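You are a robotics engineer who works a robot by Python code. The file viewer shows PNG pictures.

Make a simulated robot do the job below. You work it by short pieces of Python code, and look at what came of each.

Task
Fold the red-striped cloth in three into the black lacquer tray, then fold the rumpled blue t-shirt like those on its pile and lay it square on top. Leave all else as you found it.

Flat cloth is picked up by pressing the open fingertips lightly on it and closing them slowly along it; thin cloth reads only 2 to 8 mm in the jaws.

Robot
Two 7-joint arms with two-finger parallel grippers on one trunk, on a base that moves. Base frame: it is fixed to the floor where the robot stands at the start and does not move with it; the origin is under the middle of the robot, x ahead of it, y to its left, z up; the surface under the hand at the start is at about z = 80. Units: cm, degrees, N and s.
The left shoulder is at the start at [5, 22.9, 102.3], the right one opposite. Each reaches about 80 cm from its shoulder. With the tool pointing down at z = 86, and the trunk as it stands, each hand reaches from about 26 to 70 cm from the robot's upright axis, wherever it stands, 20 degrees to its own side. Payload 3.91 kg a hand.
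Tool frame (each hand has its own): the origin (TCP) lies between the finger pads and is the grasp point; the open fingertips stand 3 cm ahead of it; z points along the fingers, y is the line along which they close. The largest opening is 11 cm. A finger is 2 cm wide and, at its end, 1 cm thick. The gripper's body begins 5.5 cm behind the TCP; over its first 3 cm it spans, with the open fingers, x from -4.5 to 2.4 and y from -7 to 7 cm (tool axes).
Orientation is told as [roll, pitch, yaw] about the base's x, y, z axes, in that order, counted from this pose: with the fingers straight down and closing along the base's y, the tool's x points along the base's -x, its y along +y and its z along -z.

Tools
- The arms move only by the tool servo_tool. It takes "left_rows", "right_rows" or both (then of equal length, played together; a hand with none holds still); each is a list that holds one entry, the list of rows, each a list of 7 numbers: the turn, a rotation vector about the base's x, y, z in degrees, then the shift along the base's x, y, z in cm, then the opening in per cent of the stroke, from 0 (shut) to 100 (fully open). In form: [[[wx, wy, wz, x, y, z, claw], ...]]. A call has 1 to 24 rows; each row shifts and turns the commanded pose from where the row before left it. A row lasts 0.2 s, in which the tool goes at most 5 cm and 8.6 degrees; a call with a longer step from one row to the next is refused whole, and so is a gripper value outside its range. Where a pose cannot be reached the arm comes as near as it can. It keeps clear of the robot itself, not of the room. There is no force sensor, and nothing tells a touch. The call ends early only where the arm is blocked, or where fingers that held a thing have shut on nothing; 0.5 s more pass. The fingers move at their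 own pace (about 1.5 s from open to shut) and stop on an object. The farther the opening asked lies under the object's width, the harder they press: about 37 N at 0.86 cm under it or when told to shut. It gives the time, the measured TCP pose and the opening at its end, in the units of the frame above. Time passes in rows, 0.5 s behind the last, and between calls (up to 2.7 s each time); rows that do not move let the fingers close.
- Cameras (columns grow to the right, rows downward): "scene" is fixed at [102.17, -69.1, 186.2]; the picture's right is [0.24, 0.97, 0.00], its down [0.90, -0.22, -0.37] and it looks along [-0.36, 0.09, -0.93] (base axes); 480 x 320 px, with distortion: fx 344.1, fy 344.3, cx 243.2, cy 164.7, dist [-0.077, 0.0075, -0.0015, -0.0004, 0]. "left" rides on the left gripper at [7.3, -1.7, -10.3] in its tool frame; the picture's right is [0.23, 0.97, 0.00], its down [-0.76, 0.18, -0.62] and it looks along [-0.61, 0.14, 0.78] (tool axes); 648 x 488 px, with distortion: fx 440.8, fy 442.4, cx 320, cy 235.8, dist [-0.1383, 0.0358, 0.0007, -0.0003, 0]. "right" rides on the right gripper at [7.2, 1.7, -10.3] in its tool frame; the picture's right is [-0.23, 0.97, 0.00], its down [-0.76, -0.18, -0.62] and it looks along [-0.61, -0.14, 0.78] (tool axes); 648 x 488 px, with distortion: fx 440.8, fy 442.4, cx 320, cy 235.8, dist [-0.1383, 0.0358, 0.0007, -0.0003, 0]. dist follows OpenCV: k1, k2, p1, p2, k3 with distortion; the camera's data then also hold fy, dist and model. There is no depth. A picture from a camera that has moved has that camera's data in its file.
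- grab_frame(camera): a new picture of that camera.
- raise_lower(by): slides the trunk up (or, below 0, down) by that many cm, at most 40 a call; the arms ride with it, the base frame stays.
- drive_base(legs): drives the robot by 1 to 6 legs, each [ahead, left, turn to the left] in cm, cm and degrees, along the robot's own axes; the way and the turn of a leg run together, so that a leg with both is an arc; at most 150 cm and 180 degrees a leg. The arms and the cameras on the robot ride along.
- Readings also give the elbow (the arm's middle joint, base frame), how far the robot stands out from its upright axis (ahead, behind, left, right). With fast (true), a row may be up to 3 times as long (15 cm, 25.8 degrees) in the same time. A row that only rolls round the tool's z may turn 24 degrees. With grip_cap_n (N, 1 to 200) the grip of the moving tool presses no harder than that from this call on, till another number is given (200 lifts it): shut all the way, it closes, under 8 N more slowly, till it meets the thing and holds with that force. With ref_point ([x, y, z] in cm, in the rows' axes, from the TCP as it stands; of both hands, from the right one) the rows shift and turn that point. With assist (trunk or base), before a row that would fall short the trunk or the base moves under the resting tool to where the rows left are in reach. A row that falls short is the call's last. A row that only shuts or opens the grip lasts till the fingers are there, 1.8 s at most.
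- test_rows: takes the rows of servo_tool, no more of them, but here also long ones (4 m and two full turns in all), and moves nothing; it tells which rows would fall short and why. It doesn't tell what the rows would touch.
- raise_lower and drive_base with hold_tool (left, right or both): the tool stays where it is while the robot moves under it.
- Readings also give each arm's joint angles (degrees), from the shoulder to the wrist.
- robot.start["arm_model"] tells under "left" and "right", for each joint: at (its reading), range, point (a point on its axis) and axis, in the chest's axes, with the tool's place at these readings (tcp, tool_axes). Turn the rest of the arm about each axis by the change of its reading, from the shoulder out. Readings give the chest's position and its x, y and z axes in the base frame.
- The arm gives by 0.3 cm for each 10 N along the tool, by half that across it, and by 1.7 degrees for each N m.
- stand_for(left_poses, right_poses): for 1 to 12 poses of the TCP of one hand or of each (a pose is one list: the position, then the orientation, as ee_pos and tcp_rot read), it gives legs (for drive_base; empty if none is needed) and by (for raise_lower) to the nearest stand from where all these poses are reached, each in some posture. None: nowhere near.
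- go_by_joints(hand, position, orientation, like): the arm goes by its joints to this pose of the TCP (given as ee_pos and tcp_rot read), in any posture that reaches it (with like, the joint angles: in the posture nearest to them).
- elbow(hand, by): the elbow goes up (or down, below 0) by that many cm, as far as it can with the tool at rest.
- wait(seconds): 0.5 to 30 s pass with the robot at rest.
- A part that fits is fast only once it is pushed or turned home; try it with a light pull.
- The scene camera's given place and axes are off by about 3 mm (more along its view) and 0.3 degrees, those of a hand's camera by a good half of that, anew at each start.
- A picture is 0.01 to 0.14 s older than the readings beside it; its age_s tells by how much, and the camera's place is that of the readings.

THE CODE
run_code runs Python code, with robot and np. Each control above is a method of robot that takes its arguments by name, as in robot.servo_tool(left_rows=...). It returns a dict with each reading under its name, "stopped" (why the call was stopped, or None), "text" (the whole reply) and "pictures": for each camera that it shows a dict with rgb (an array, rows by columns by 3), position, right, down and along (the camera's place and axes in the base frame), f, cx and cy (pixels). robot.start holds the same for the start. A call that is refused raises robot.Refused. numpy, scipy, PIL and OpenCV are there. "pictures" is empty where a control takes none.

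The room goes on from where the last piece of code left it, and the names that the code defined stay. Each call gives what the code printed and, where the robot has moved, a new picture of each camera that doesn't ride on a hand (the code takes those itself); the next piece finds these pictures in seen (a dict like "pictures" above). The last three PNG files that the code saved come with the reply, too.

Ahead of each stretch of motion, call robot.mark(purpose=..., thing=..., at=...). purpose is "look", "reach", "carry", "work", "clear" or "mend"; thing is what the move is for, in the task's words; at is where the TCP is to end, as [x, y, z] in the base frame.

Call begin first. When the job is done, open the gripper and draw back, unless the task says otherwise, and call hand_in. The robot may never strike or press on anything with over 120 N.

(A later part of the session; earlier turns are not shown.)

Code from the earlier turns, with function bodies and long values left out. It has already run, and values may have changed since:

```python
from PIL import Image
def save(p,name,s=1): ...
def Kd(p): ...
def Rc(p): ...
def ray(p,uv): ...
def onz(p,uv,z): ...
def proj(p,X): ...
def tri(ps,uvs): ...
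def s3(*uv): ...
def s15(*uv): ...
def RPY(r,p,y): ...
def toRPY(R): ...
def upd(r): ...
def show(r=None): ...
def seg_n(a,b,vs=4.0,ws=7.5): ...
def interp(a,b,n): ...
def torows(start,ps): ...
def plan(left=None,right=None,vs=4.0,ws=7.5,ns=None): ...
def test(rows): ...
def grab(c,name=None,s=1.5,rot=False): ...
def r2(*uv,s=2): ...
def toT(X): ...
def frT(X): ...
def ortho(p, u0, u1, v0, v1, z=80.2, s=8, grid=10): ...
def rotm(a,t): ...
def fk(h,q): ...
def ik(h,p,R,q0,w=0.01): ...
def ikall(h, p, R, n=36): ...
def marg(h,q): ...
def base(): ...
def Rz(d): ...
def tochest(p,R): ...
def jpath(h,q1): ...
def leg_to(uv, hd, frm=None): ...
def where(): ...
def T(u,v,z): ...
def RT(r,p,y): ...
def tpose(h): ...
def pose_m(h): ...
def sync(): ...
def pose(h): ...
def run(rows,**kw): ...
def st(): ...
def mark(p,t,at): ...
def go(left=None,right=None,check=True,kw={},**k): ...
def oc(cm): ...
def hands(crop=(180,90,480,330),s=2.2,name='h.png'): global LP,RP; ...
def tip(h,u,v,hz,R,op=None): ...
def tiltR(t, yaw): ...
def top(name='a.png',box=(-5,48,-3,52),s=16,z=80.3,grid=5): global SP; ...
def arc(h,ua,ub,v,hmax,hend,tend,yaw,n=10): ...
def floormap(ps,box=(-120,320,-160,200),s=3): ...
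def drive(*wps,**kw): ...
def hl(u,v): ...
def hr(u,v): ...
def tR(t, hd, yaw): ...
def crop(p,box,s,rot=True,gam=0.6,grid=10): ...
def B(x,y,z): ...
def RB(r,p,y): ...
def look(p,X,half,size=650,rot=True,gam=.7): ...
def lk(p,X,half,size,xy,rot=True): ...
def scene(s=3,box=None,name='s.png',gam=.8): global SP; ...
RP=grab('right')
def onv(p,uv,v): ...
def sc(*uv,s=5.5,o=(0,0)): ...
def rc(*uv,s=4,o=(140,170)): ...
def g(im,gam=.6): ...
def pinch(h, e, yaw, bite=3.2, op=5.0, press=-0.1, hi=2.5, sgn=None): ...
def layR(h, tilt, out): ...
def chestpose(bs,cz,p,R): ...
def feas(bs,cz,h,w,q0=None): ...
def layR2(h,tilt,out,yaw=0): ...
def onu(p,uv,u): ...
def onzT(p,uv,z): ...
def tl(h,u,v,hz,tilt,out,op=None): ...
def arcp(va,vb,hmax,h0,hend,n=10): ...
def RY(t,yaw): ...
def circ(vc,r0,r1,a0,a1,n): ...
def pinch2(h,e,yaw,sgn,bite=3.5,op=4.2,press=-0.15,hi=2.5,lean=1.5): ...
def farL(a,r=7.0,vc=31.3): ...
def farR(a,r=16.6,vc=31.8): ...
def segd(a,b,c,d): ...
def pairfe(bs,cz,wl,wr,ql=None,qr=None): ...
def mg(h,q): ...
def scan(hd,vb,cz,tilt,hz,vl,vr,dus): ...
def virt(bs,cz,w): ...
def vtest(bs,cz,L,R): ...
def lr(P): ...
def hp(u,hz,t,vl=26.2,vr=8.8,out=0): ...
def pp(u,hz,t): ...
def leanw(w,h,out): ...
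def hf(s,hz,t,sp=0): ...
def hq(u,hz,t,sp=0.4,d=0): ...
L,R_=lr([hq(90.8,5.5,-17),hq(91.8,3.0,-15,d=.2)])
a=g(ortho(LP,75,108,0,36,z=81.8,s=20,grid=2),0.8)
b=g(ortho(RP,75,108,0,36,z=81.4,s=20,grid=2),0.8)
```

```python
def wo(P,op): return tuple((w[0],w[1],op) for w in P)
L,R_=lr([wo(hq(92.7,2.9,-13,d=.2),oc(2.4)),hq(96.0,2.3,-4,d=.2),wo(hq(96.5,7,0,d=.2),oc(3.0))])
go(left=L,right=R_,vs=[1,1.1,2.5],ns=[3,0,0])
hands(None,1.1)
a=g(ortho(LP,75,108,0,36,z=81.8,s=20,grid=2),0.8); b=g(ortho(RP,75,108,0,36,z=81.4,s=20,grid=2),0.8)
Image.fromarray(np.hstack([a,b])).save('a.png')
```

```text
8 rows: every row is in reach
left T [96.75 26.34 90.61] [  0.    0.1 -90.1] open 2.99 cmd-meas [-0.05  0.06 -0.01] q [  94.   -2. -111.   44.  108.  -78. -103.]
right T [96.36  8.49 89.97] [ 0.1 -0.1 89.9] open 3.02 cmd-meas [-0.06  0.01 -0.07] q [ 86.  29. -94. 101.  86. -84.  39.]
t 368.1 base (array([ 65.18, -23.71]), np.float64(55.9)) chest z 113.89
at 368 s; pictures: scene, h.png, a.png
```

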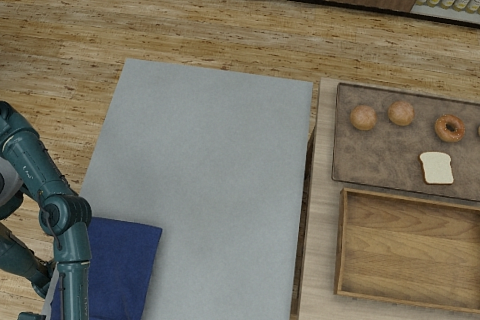

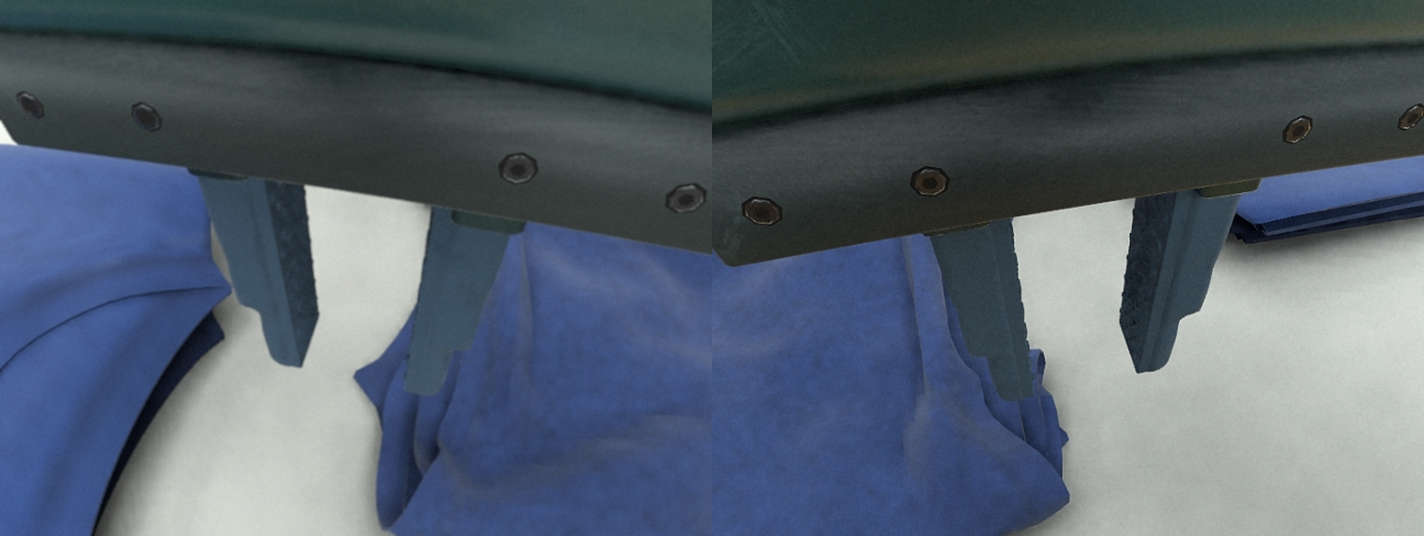

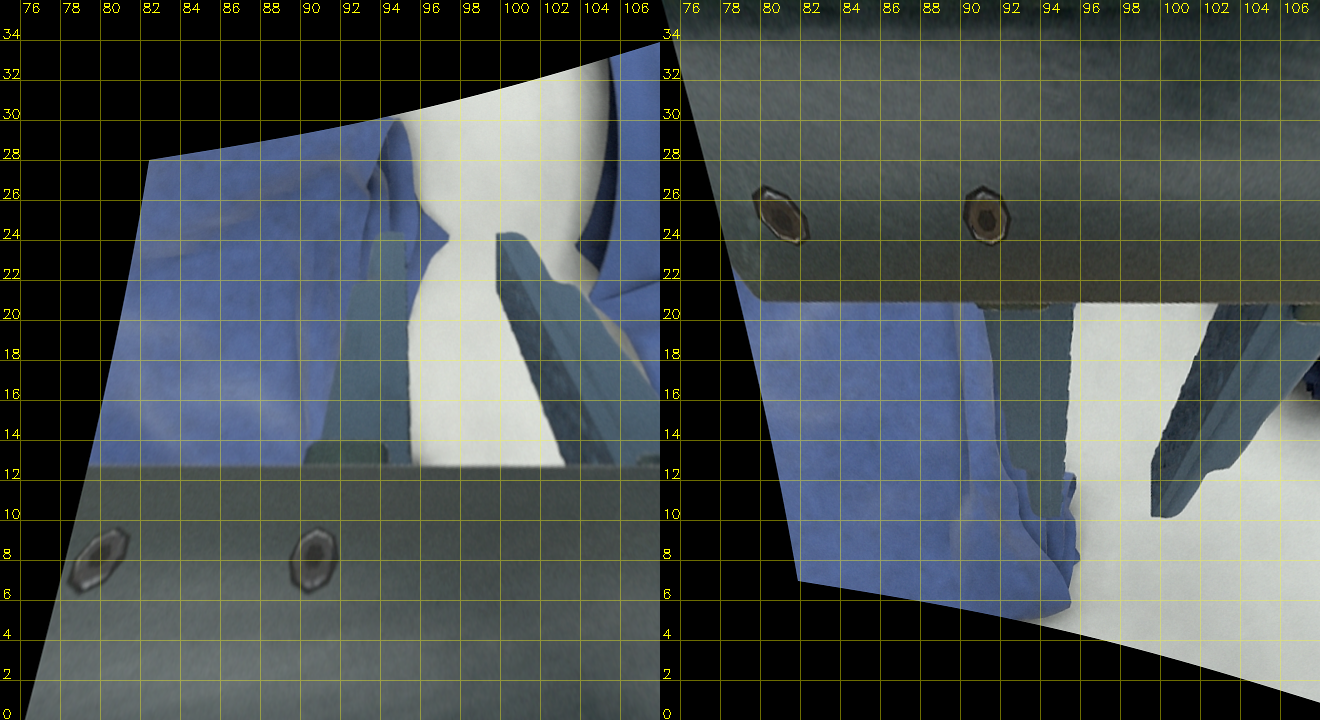

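```python
im=Image.fromarray(g(RP['rgb'],0.6)).rotate(180).crop((110,190,360,488)); im=im.resize((im.width*3,im.height*3),Image.LANCZOS)
im2=Image.fromarray(g(LP['rgb'],0.6)).rotate(180).crop((300,190,550,488)); im2=im2.resize((im2.width*3,im2.height*3),Image.LANCZOS)
Image.fromarray(np.hstack([np.array(im2),np.array(im)])).save('h.png')
top('b.png',(45,100,-5,40),16)
```

```text
at 368 s; pictures: h.png, b.png
```

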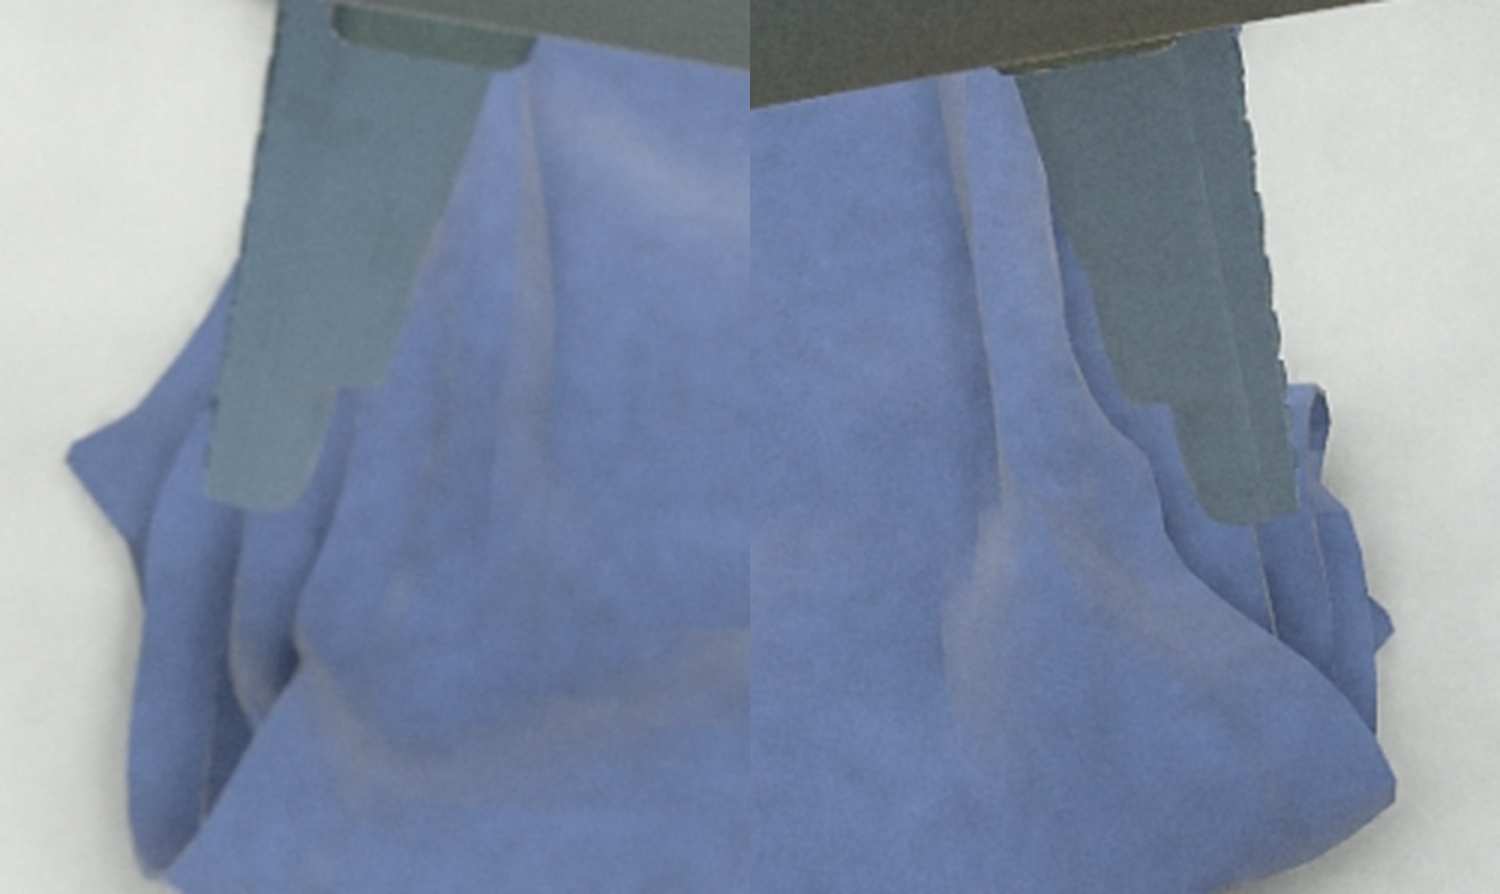

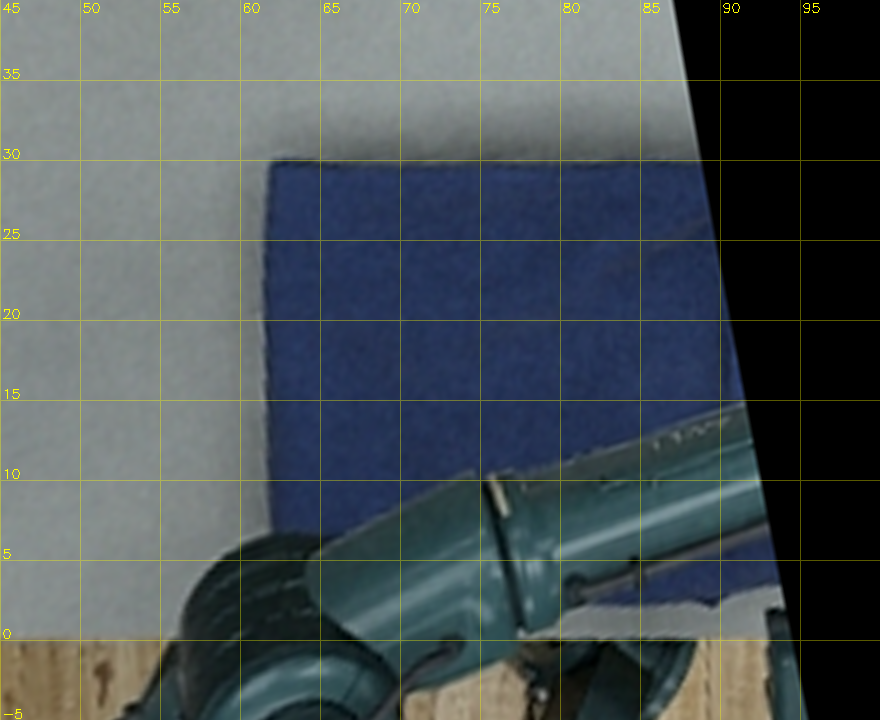

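```python
def scan2(hd,vb,cz,tilt,hz,dus,outl=0,outr=0,vl=38,vr=20):
    o=[]
    for du in dus:
        ql,qr,el,er,d,db=pairfe((60-du,vb,hd),cz,tl('left',60,vl,hz,tilt,outl),tl('right',60,vr,hz,tilt,outr))
        ok=el<.2 and er<.2 and d>13 and db>20
        o.append('#' if ok else ('L' if el>=.2 else 'R' if er>=.2 else 'a' if d<=13 else 'b'))
    return ''.join(o)
dus=range(-8,33,4); print(list(dus))
for hd in (60,70):
  for cz in (118,126):
    for ol in (0,12):
        print(hd,cz,ol,'h38',scan2(hd,-22.5,cz,0,38,dus,ol),'h31',scan2(hd,-22.5,cz,8,31,dus,ol),'h24',scan2(hd,-22.5,cz,14,24,dus,ol),'end',scan2(hd,-22.5,cz,15,7,dus,ol))
```

```text
[-8, -4, 0, 4, 8, 12, 16, 20, 24, 28, 32]
60 118 0 h38 RRR####LLLL h31 RRRR#####LL h24 RRRR######L end RRRR######L
60 118 12 h38 RRRaaaaaLLL h31 RRRRaaaaaaL h24 RRRRaaaaaaa end RRRRaaaaaaa
60 126 0 h38 RRR#####LLL h31 RRRR#####LL h24 RRRR######L end RRRRR####LL
60 126 12 h38 RRRaaaaaaLL h31 RRRRaaaaaaL h24 RRRRaaaaaaa end RRRRRaaaaaL
70 118 0 h38 RR###LLLLLL h31 RR#####LLLL h24 RR######LLL end RRR#####LLL
70 118 12 h38 RRaaaaaLLLL h31 RRaaaaaaLLL h24 RRaaaaaaaaL end RRRaaaaaaaL
70 126 0 h38 R#####LLLLL h31 RR#####aLLL h24 RR######LLL end RRR####aLLL
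70 126 12 h38 RaaaaaaaLLL h31 RRaaaaaaaLL h24 RRaaaaaaaaL end RRRaaaaaaLL
at 368 s; pictures: none, as the robot has not moved
```

```python
GL,GRv=26.4,8.0
l=[tl('left',94.3,GL,2.6,-6,0,oc(5.2)),tl('left',94.3,GL,0.8,-6,0),tl('left',94.3,GL,0.05,-6,0),tl('left',92.0,GL,0.0,-13,0,0)]
r_=[tl('right',94.3,GRv,2.6,-6,0,oc(5.2)),tl('right',94.3,GRv,0.8,-6,0),tl('right',94.3,GRv,0.1,-6,0),tl('right',92.0,GRv,0.05,-13,0,0)]
test(plan(left=l,right=r_,vs=2))
mark('reach','open end of the folded blue t-shirt',r_[3][0])
go(left=l[:3],right=r_[:3],vs=2.0,ns=[3,1,2])
hands((130,150,520,488),2)
```

```text
6 rows: every row is in reach
6 rows: every row is in reach
left T [94.63 26.38 83.97] [ -6.1   0.2 -89.9] open 5.16 cmd-meas [-0.01  0.02 -0.34] q [  86.   -4. -113.   38.  104.  -79. -105.]
right T [94.59  7.95 83.19] [ 6.  -0.2 90. ] open 5.25 cmd-meas [ 0.03  0.05 -0.21] q [ 77.  29. -96.  99.  82. -76.  37.]
t 369.5 base (array([ 65.18, -23.71]), np.float64(55.9)) chest z 113.92
at 370 s; pictures: scene, h.png
```

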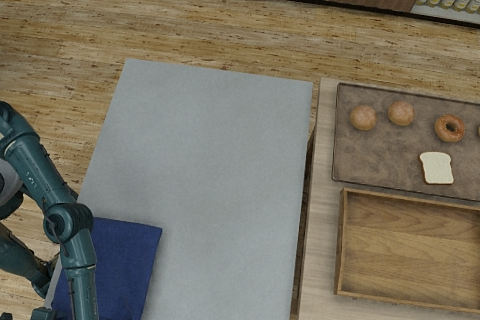

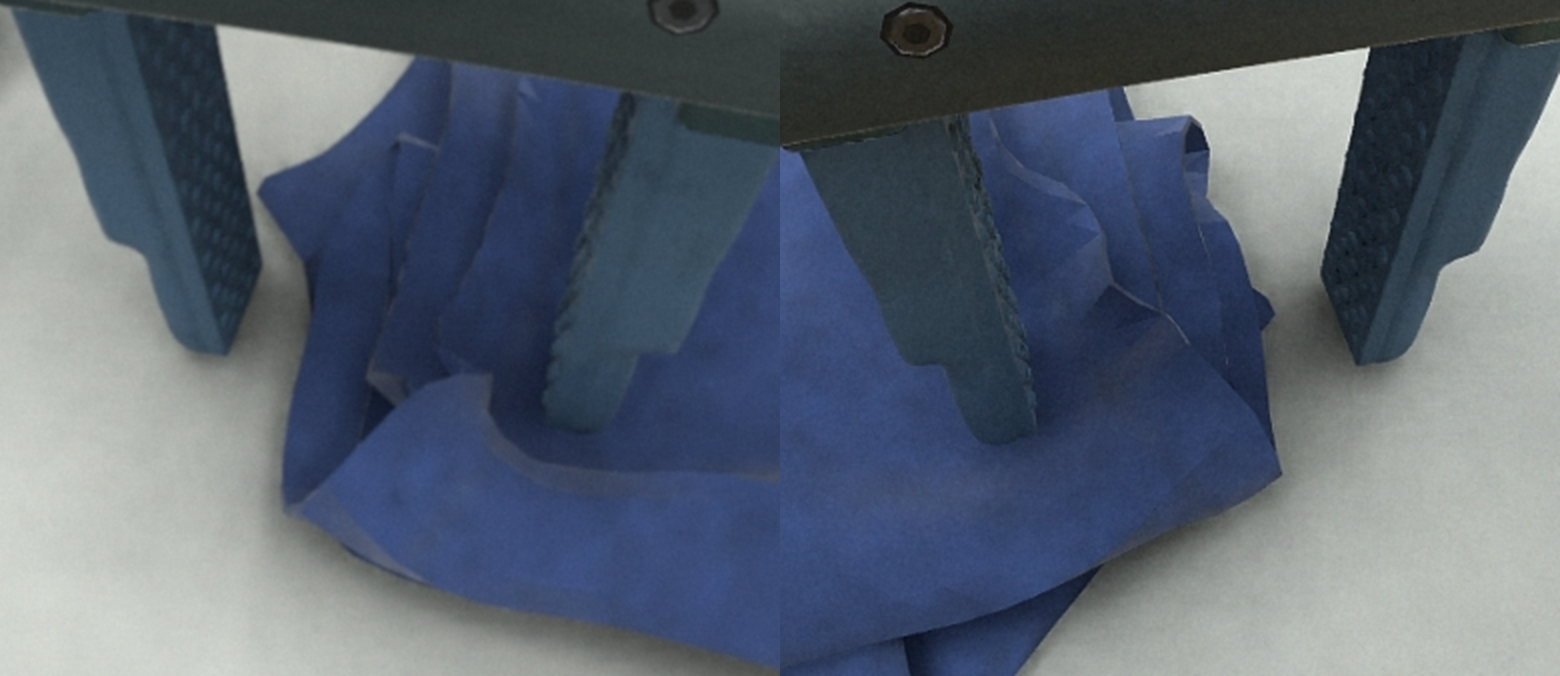

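```python
go(left=[tl('left',94.1,GL,0.05,-9,0,oc(4.8)),tl('left',93.3,GL,0.02,-11,0,oc(3.1))],right=[tl('right',94.1,GRv,0.05,-8.5,0,oc(4.8)),tl('right',93.3,GRv,0.0,-10.5,0,oc(3.1))],ns=[1,3])
hands((130,150,520,488),2)
```

```text
4 rows: every row is in reach
left T [94.18 26.37 83.95] [-10.8   0.2 -89.8] open 3.13 cmd-meas [-0.31  0.03 -0.39] q [  85.   -8. -114.   31.  104.  -84. -108.]
right T [94.06  7.94 83.12] [10.1 -0.1 89.7] open 3.13 cmd-meas [-0.22  0.06 -0.27] q [ 76.  29. -94.  98.  85. -75.  34.]
t 371.4 base (array([ 65.19, -23.71]), np.float64(55.9)) chest z 113.91
at 372 s; pictures: scene, h.png
```

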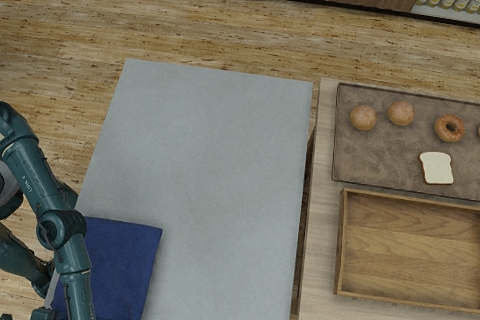

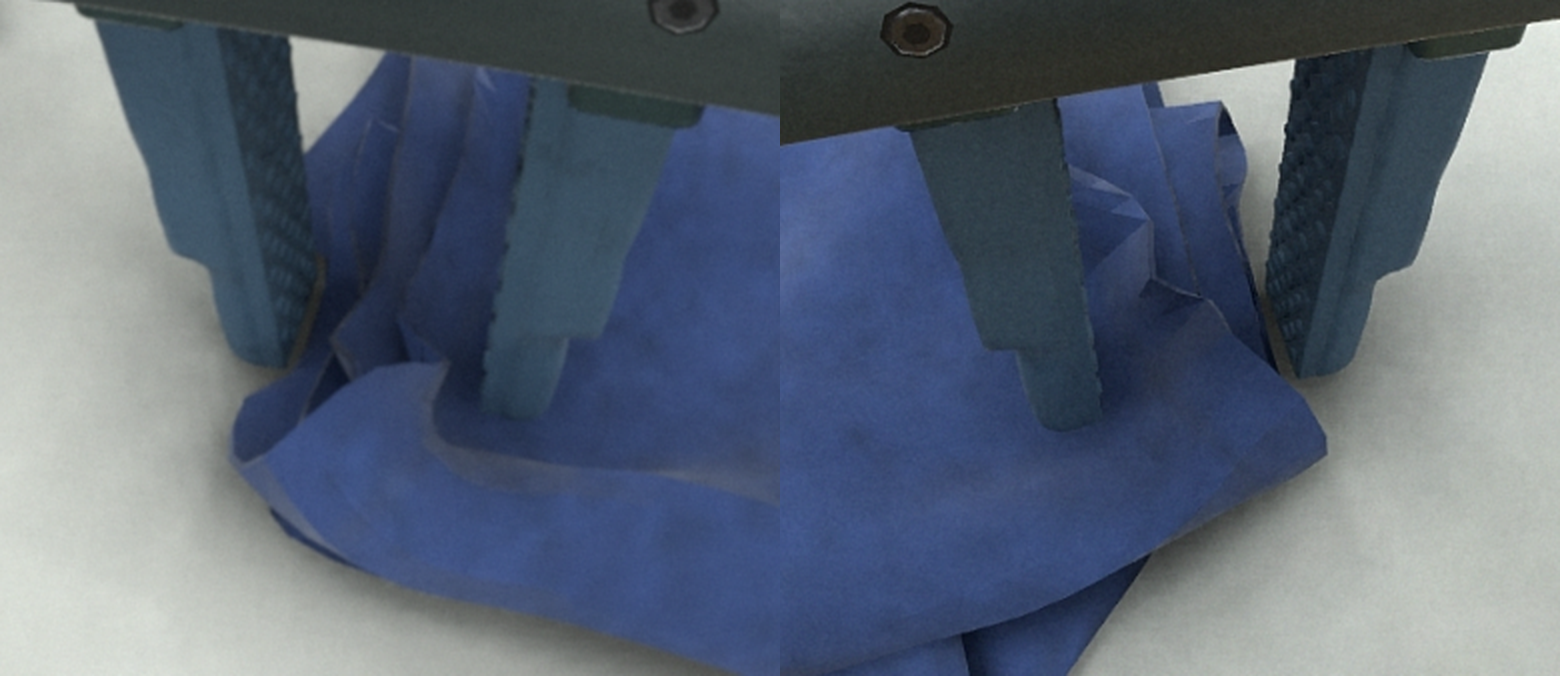

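```python
go(left=[tl('left',92.0,GL,0.05,-14,0,0)],right=[tl('right',92.0,GRv,0.03,-14,0,0)],ns=[6],check=False)
hands((130,150,520,488),2)
```

```text
left T [92.93 26.37 84.01] [-13.9   0.2 -90. ] open 0.81 cmd-meas [-0.21  0.03 -0.45] q [  85.   -7. -114.   33.  103.  -86. -107.]
right T [92.8   7.94 83.19] [14.  -0.2 90.2] open 0.72 cmd-meas [-0.08  0.06 -0.35] q [ 75.  29. -93.  98.  87. -74.  33.]
t 376.0 base (array([ 65.19, -23.71]), np.float64(55.9)) chest z 113.91
at 376 s; pictures: scene, h.png
```

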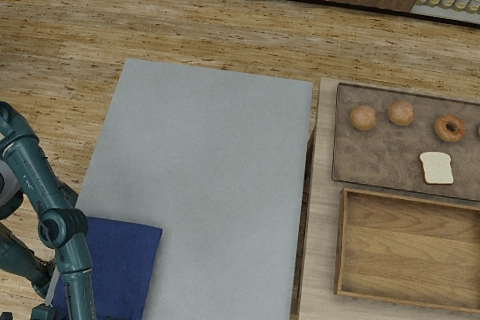

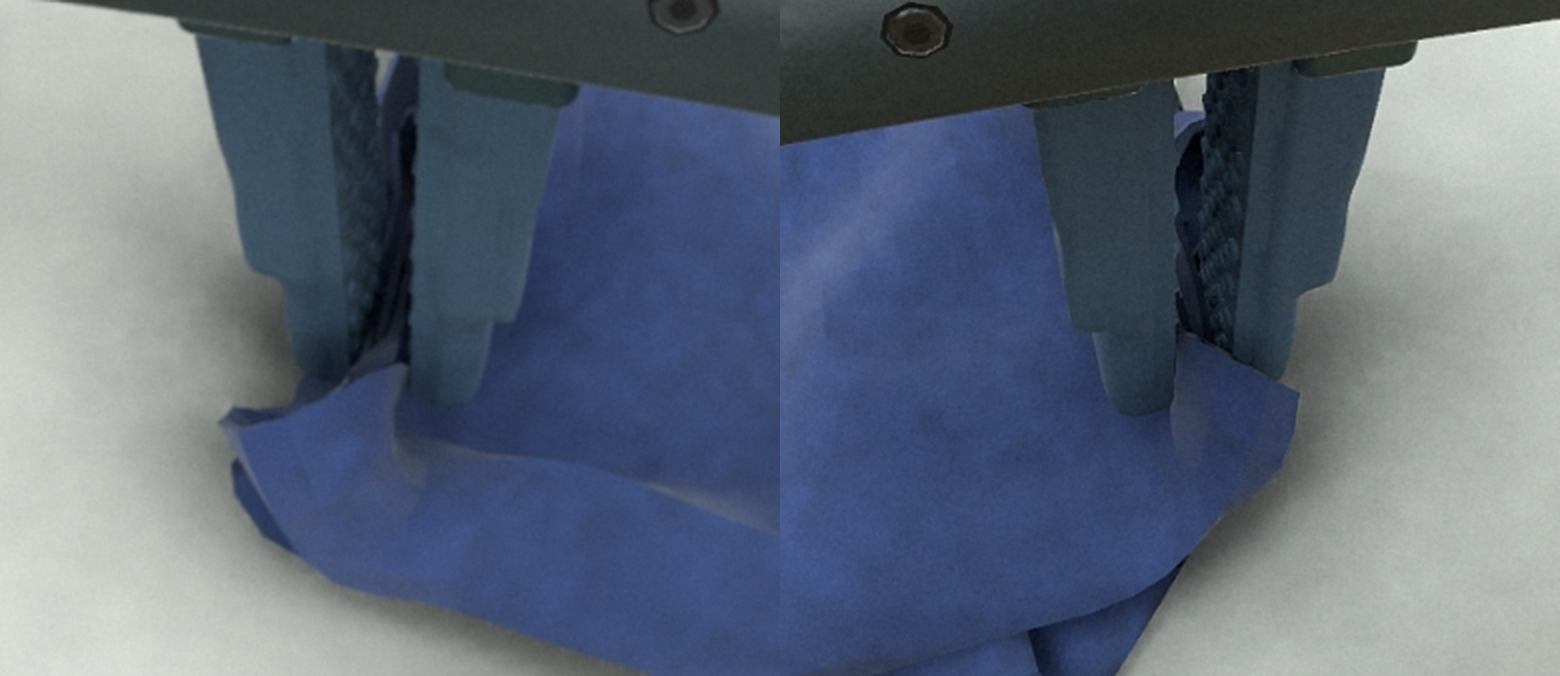

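```python
def hg(u,hz,t,dv=0,sp=0.2,d=0): return tl('left',u+d,GL+dv+sp,hz,t,0),tl('right',u-d,GRv+dv-sp,hz,t,0)
mark('carry','folded blue t-shirt to its pile',tl('right',109,20,7,15,0)[0])
L,R_=lr([hg(91.8,2.5,-15,sp=0),hg(89.5,10,-15)])
go(left=L,right=R_,vs=2.2)
hands(None,1.1)
top('b.png',(45,100,-5,40),16)
```

```text
6 rows: every row is in reach
left T [90.29 26.56 93.49] [-15.    0.1 -90. ] open 0.64 cmd-meas [-0.01  0.04  0.01] q [  98.    2. -113.   51.  108.  -93. -101.]
right T [90.31  7.75 92.94] [15.1  0.  90.1] open 0.43 cmd-meas [-0.03  0.05 -0.14] q [ 84.  29. -87. 104.  96. -81.  40.]
t 378.1 base (array([ 65.18, -23.71]), np.float64(55.9)) chest z 113.93
at 379 s; pictures: scene, h.png, b.png
```

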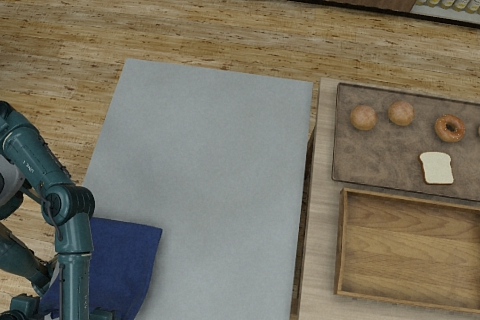

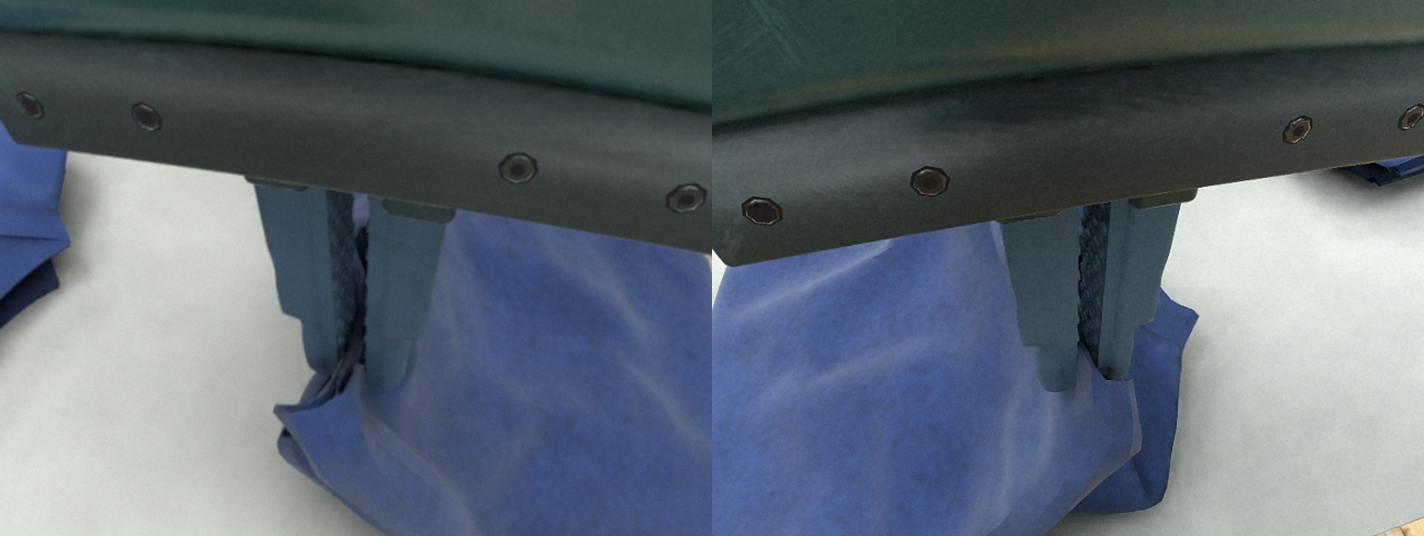

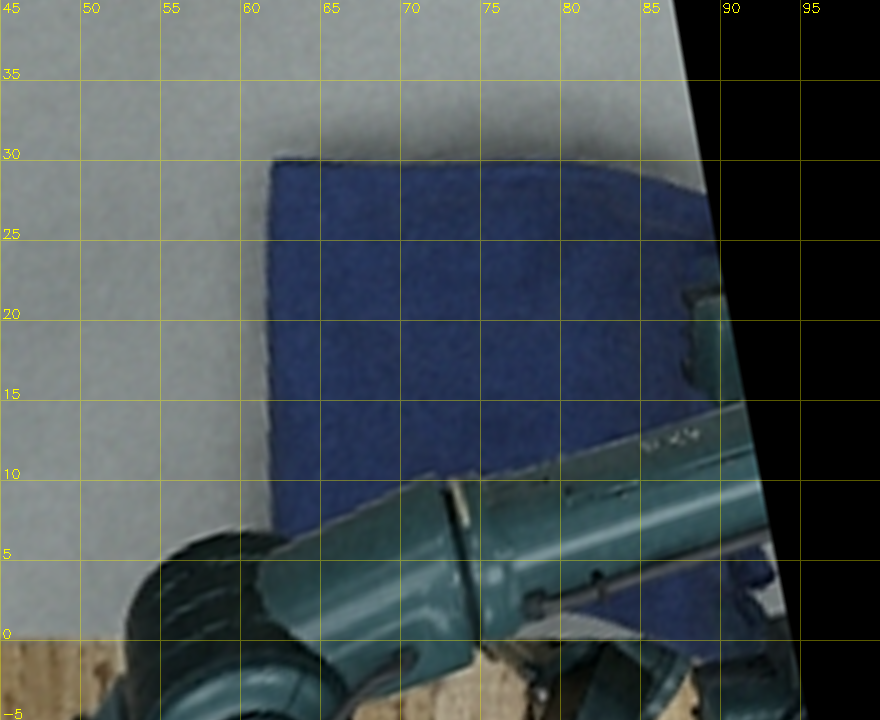

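```python
a=g(ortho(LP,75,108,-2,36,z=80.8,s=20,grid=2),0.7); b=g(ortho(RP,75,108,-2,36,z=80.3,s=20,grid=2),0.7)
Image.fromarray(np.hstack([a,b])).save('a.png')
im=Image.fromarray(g(RP['rgb'],0.6)).rotate(180).crop((220,190,500,488)); im=im.resize((im.width*3,im.height*3),Image.LANCZOS)
im2=Image.fromarray(g(LP['rgb'],0.6)).rotate(180).crop((200,190,480,488)); im2=im2.resize((im2.width*3,im2.height*3),Image.LANCZOS)
Image.fromarray(np.hstack([np.array(im2),np.array(im)])).save('h.png')
```

```text
at 379 s; pictures: a.png, h.png
```

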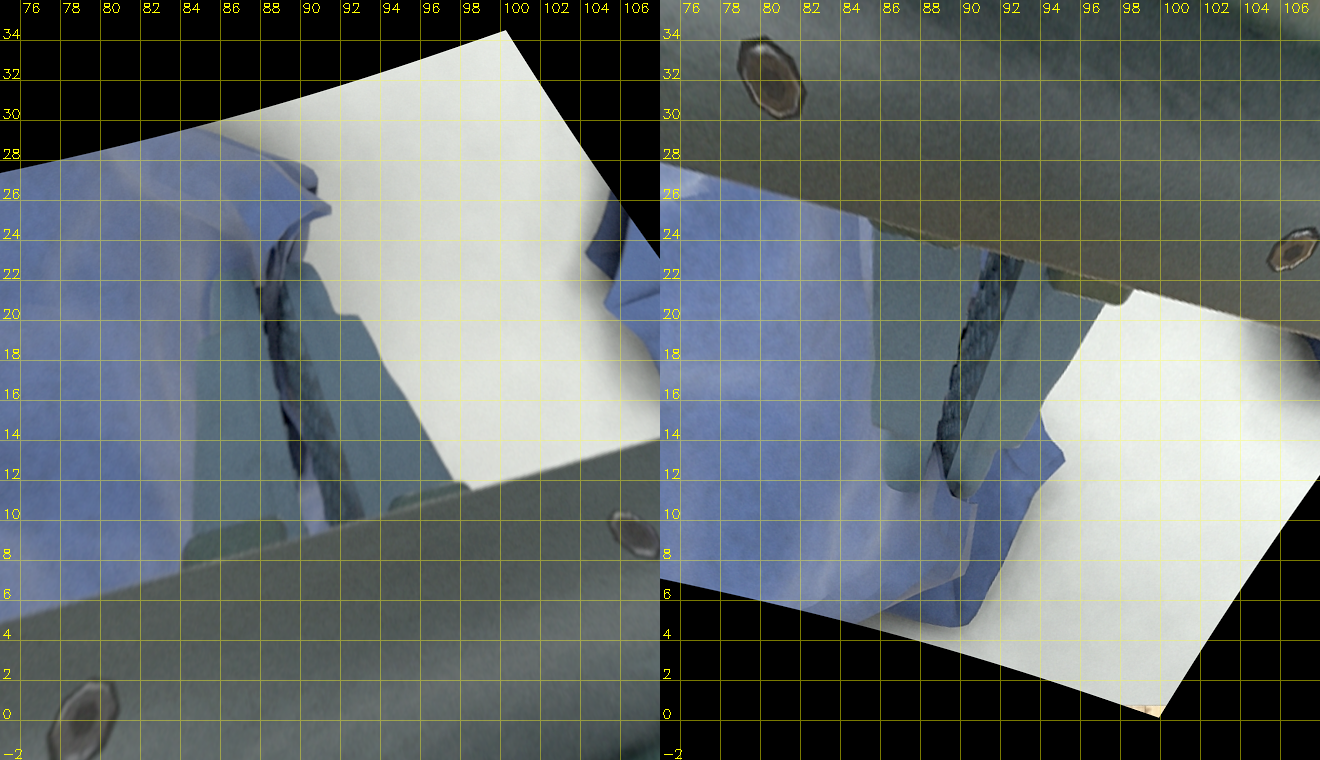

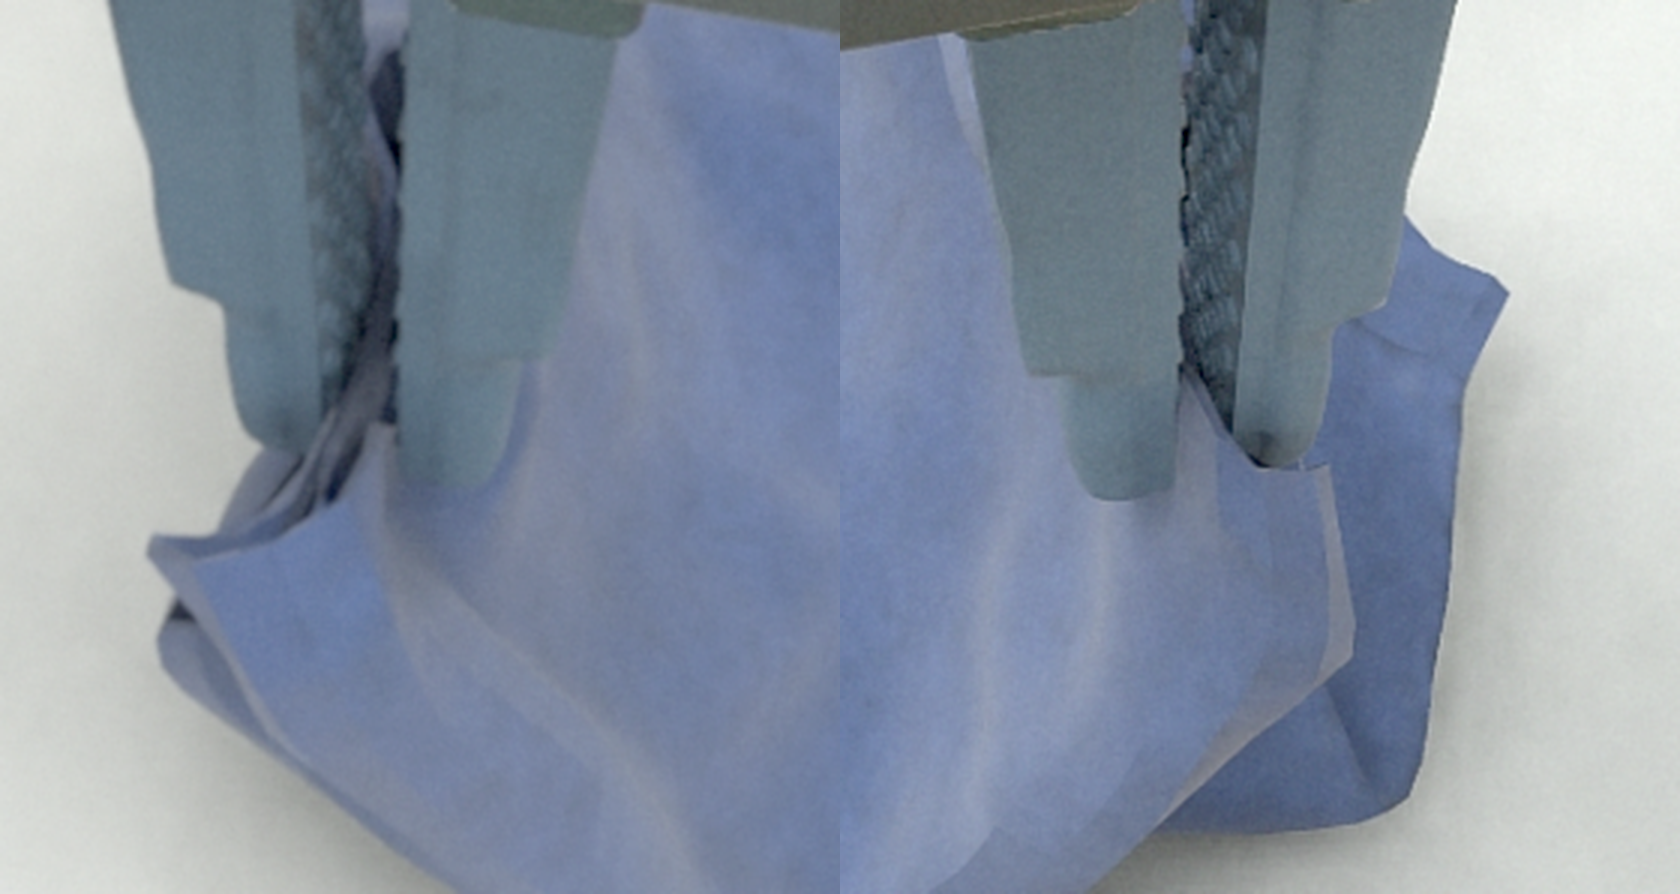

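```python
mark('mend','near shoulder of the blue t-shirt, missed by the right hand',tl('right',92,GRv,2.2,-14,0)[0])
go(left=[tl('left',91.8,GL,3.5,-15,0),tl('left',92.1,GL-0.2,1.0,-14,0)],right=[tl('right',91.6,GRv-0.2,4.5,-15,0),tl('right',91.8,GRv-0.1,2.8,-14,0)],vs=2.2)
hands(None,1.1)
a=g(ortho(LP,75,108,-2,36,z=80.8,s=20,grid=2),0.7); b=g(ortho(RP,75,108,-2,36,z=80.3,s=20,grid=2),0.7)
Image.fromarray(np.hstack([a,b])).save('a.png')
```

```text
6 rows: every row is in reach
left T [92.9  26.15 84.68] [-14.    0.2 -90. ] open 0.67 cmd-meas [-0.07  0.05 -0.17] q [  87.   -6. -116.   35.  105.  -86. -106.]
right T [92.59  7.86 85.63] [14.2 -0.1 90.2] open 0.43 cmd-meas [-0.06  0.04 -0.02] q [ 77.  30. -91. 100.  89. -76.  34.]
t 380.2 base (array([ 65.18, -23.71]), np.float64(55.9)) chest z 113.89
at 380 s; pictures: scene, h.png, a.png
```

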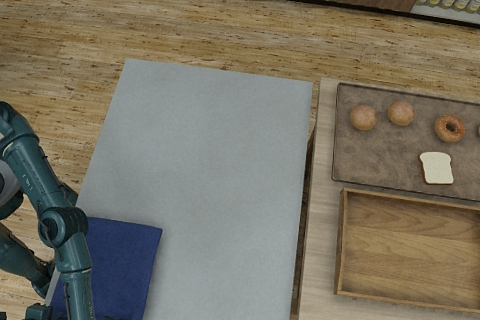

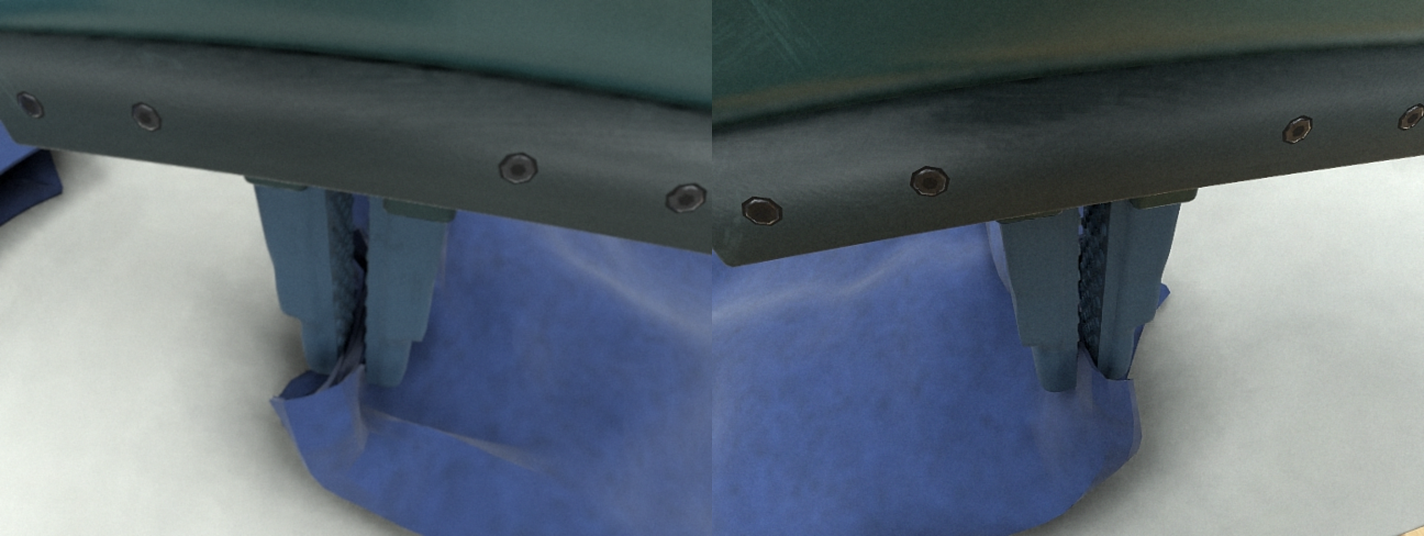

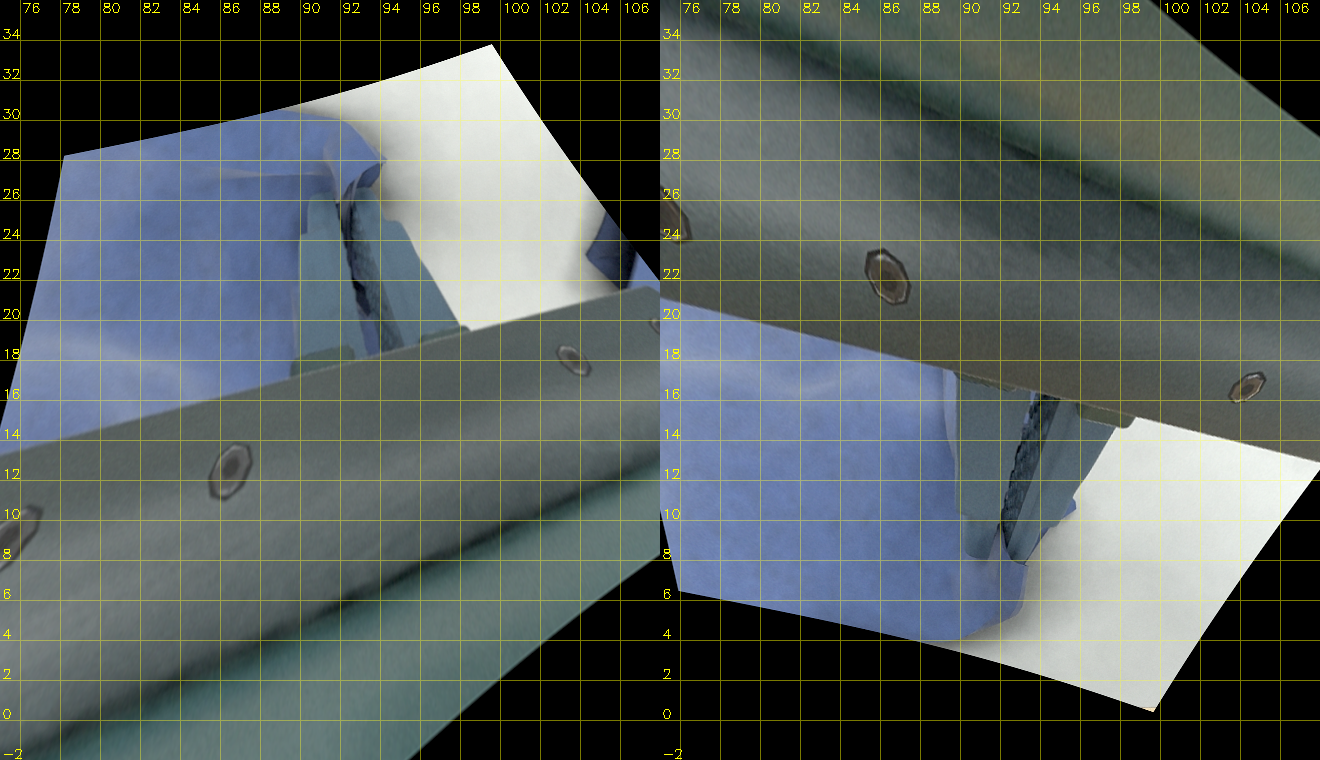

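```python
go(right=[tl('right',92.6,GRv,2.7,-12,0,oc(2.4)),tl('right',95.6,GRv+0.3,2.2,-4,0),tl('right',95.5,9.3,5.5,-4,0,oc(5.8))],vs=[1,1.1,2.0],ns=[3,0,3])
hands((130,150,520,488),2)
Image.fromarray(g(ortho(RP,82,104,0,24,z=80.6,s=36,grid=2),0.7)).save('a.png')
```

```text
9 rows: every row is in reach
left T [92.89 26.16 84.68] [-14.    0.2 -90. ] open 0.67 cmd-meas [-0.07  0.04 -0.17] q [  87.   -6. -116.   35.  105.  -86. -106.]
right T [95.72  9.26 88.39] [ 4.1 -0.1 89.8] open 5.8 cmd-meas [-0.01  0.04  0.  ] q [ 83.  28. -93.  98.  86. -82.  36.]
t 382.5 base (array([ 65.18, -23.71]), np.float64(55.9)) chest z 113.87
at 383 s; pictures: scene, h.png, a.png
```

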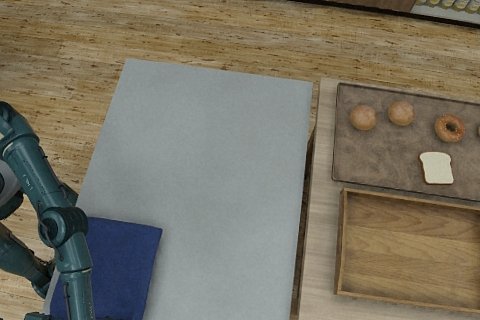

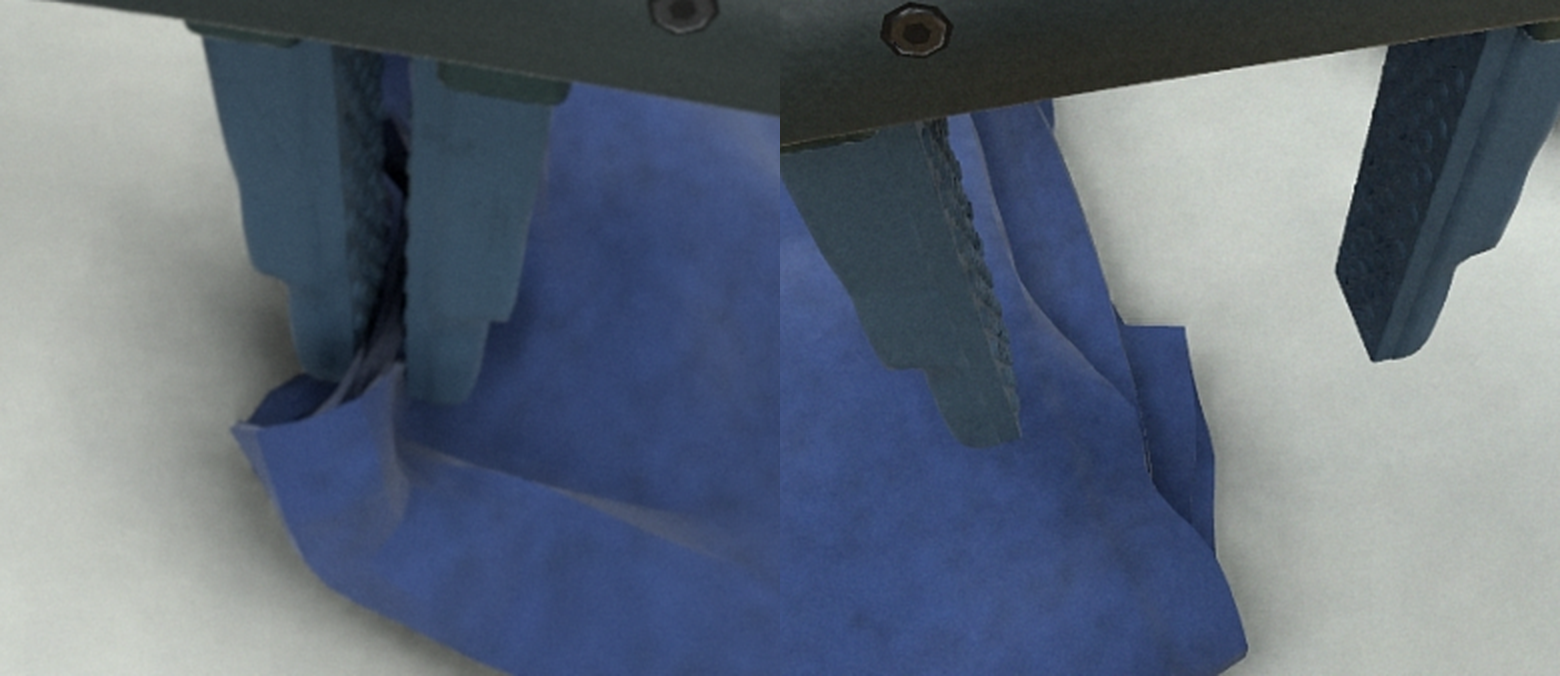

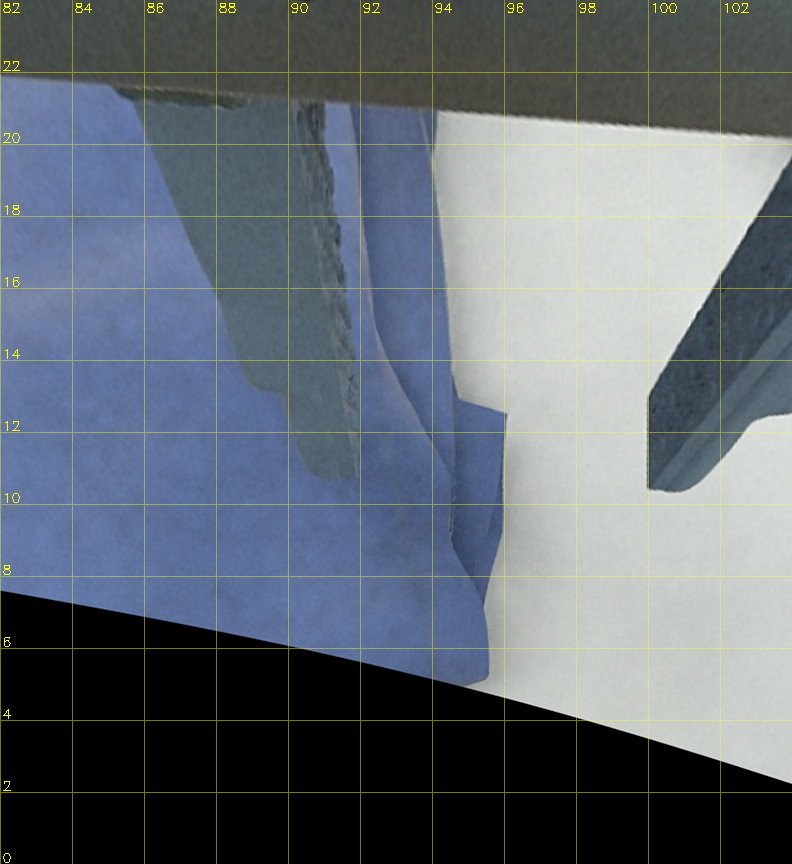

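```python
GRv=10.7
go(right=[tl('right',93.7,GRv,2.6,-5,0,oc(6.4)),tl('right',93.7,GRv,0.8,-5,0),tl('right',93.7,GRv,0.05,-5,0)],vs=2.0,ns=[2,1,2])
hands((130,150,520,488),2,name='h0.png')
go(right=[tl('right',92.9,GRv,0.0,-7,0,oc(4.8)),tl('right',92.0,GRv,-0.02,-10,0,oc(3.1))],ns=[3,3])
hands((130,150,520,488),2)
```

```text
5 rows: every row is in reach
left T [92.87 26.15 84.7 ] [-14.    0.2 -90. ] open 0.67 cmd-meas [-0.05  0.05 -0.19] q [  87.   -6. -116.   35.  105.  -86. -106.]
right T [93.97 10.71 83.1 ] [ 5.   0.  89.8] open 6.41 cmd-meas [-0.01 -0.01 -0.16] q [ 78.  23. -95.  92.  82. -77.  36.]
t 383.8 base (array([ 65.18, -23.71]), np.float64(55.9)) chest z 113.88
6 rows: every row is in reach
left T [92.89 26.13 84.7 ] [-14.    0.2 -90. ] open 0.67 cmd-meas [-0.06  0.07 -0.19] q [  87.   -6. -116.   35.  105.  -86. -106.]
right T [92.77 10.76 83.11] [ 9.6  0.1 89.7] open 3.13 cmd-meas [-0.25 -0.06 -0.28] q [ 77.  24. -94.  92.  86. -75.  34.]
t 385.1 base (array([ 65.19, -23.71]), np.float64(55.9)) chest z 113.87
at 385 s; pictures: scene, h0.png, h.png
```

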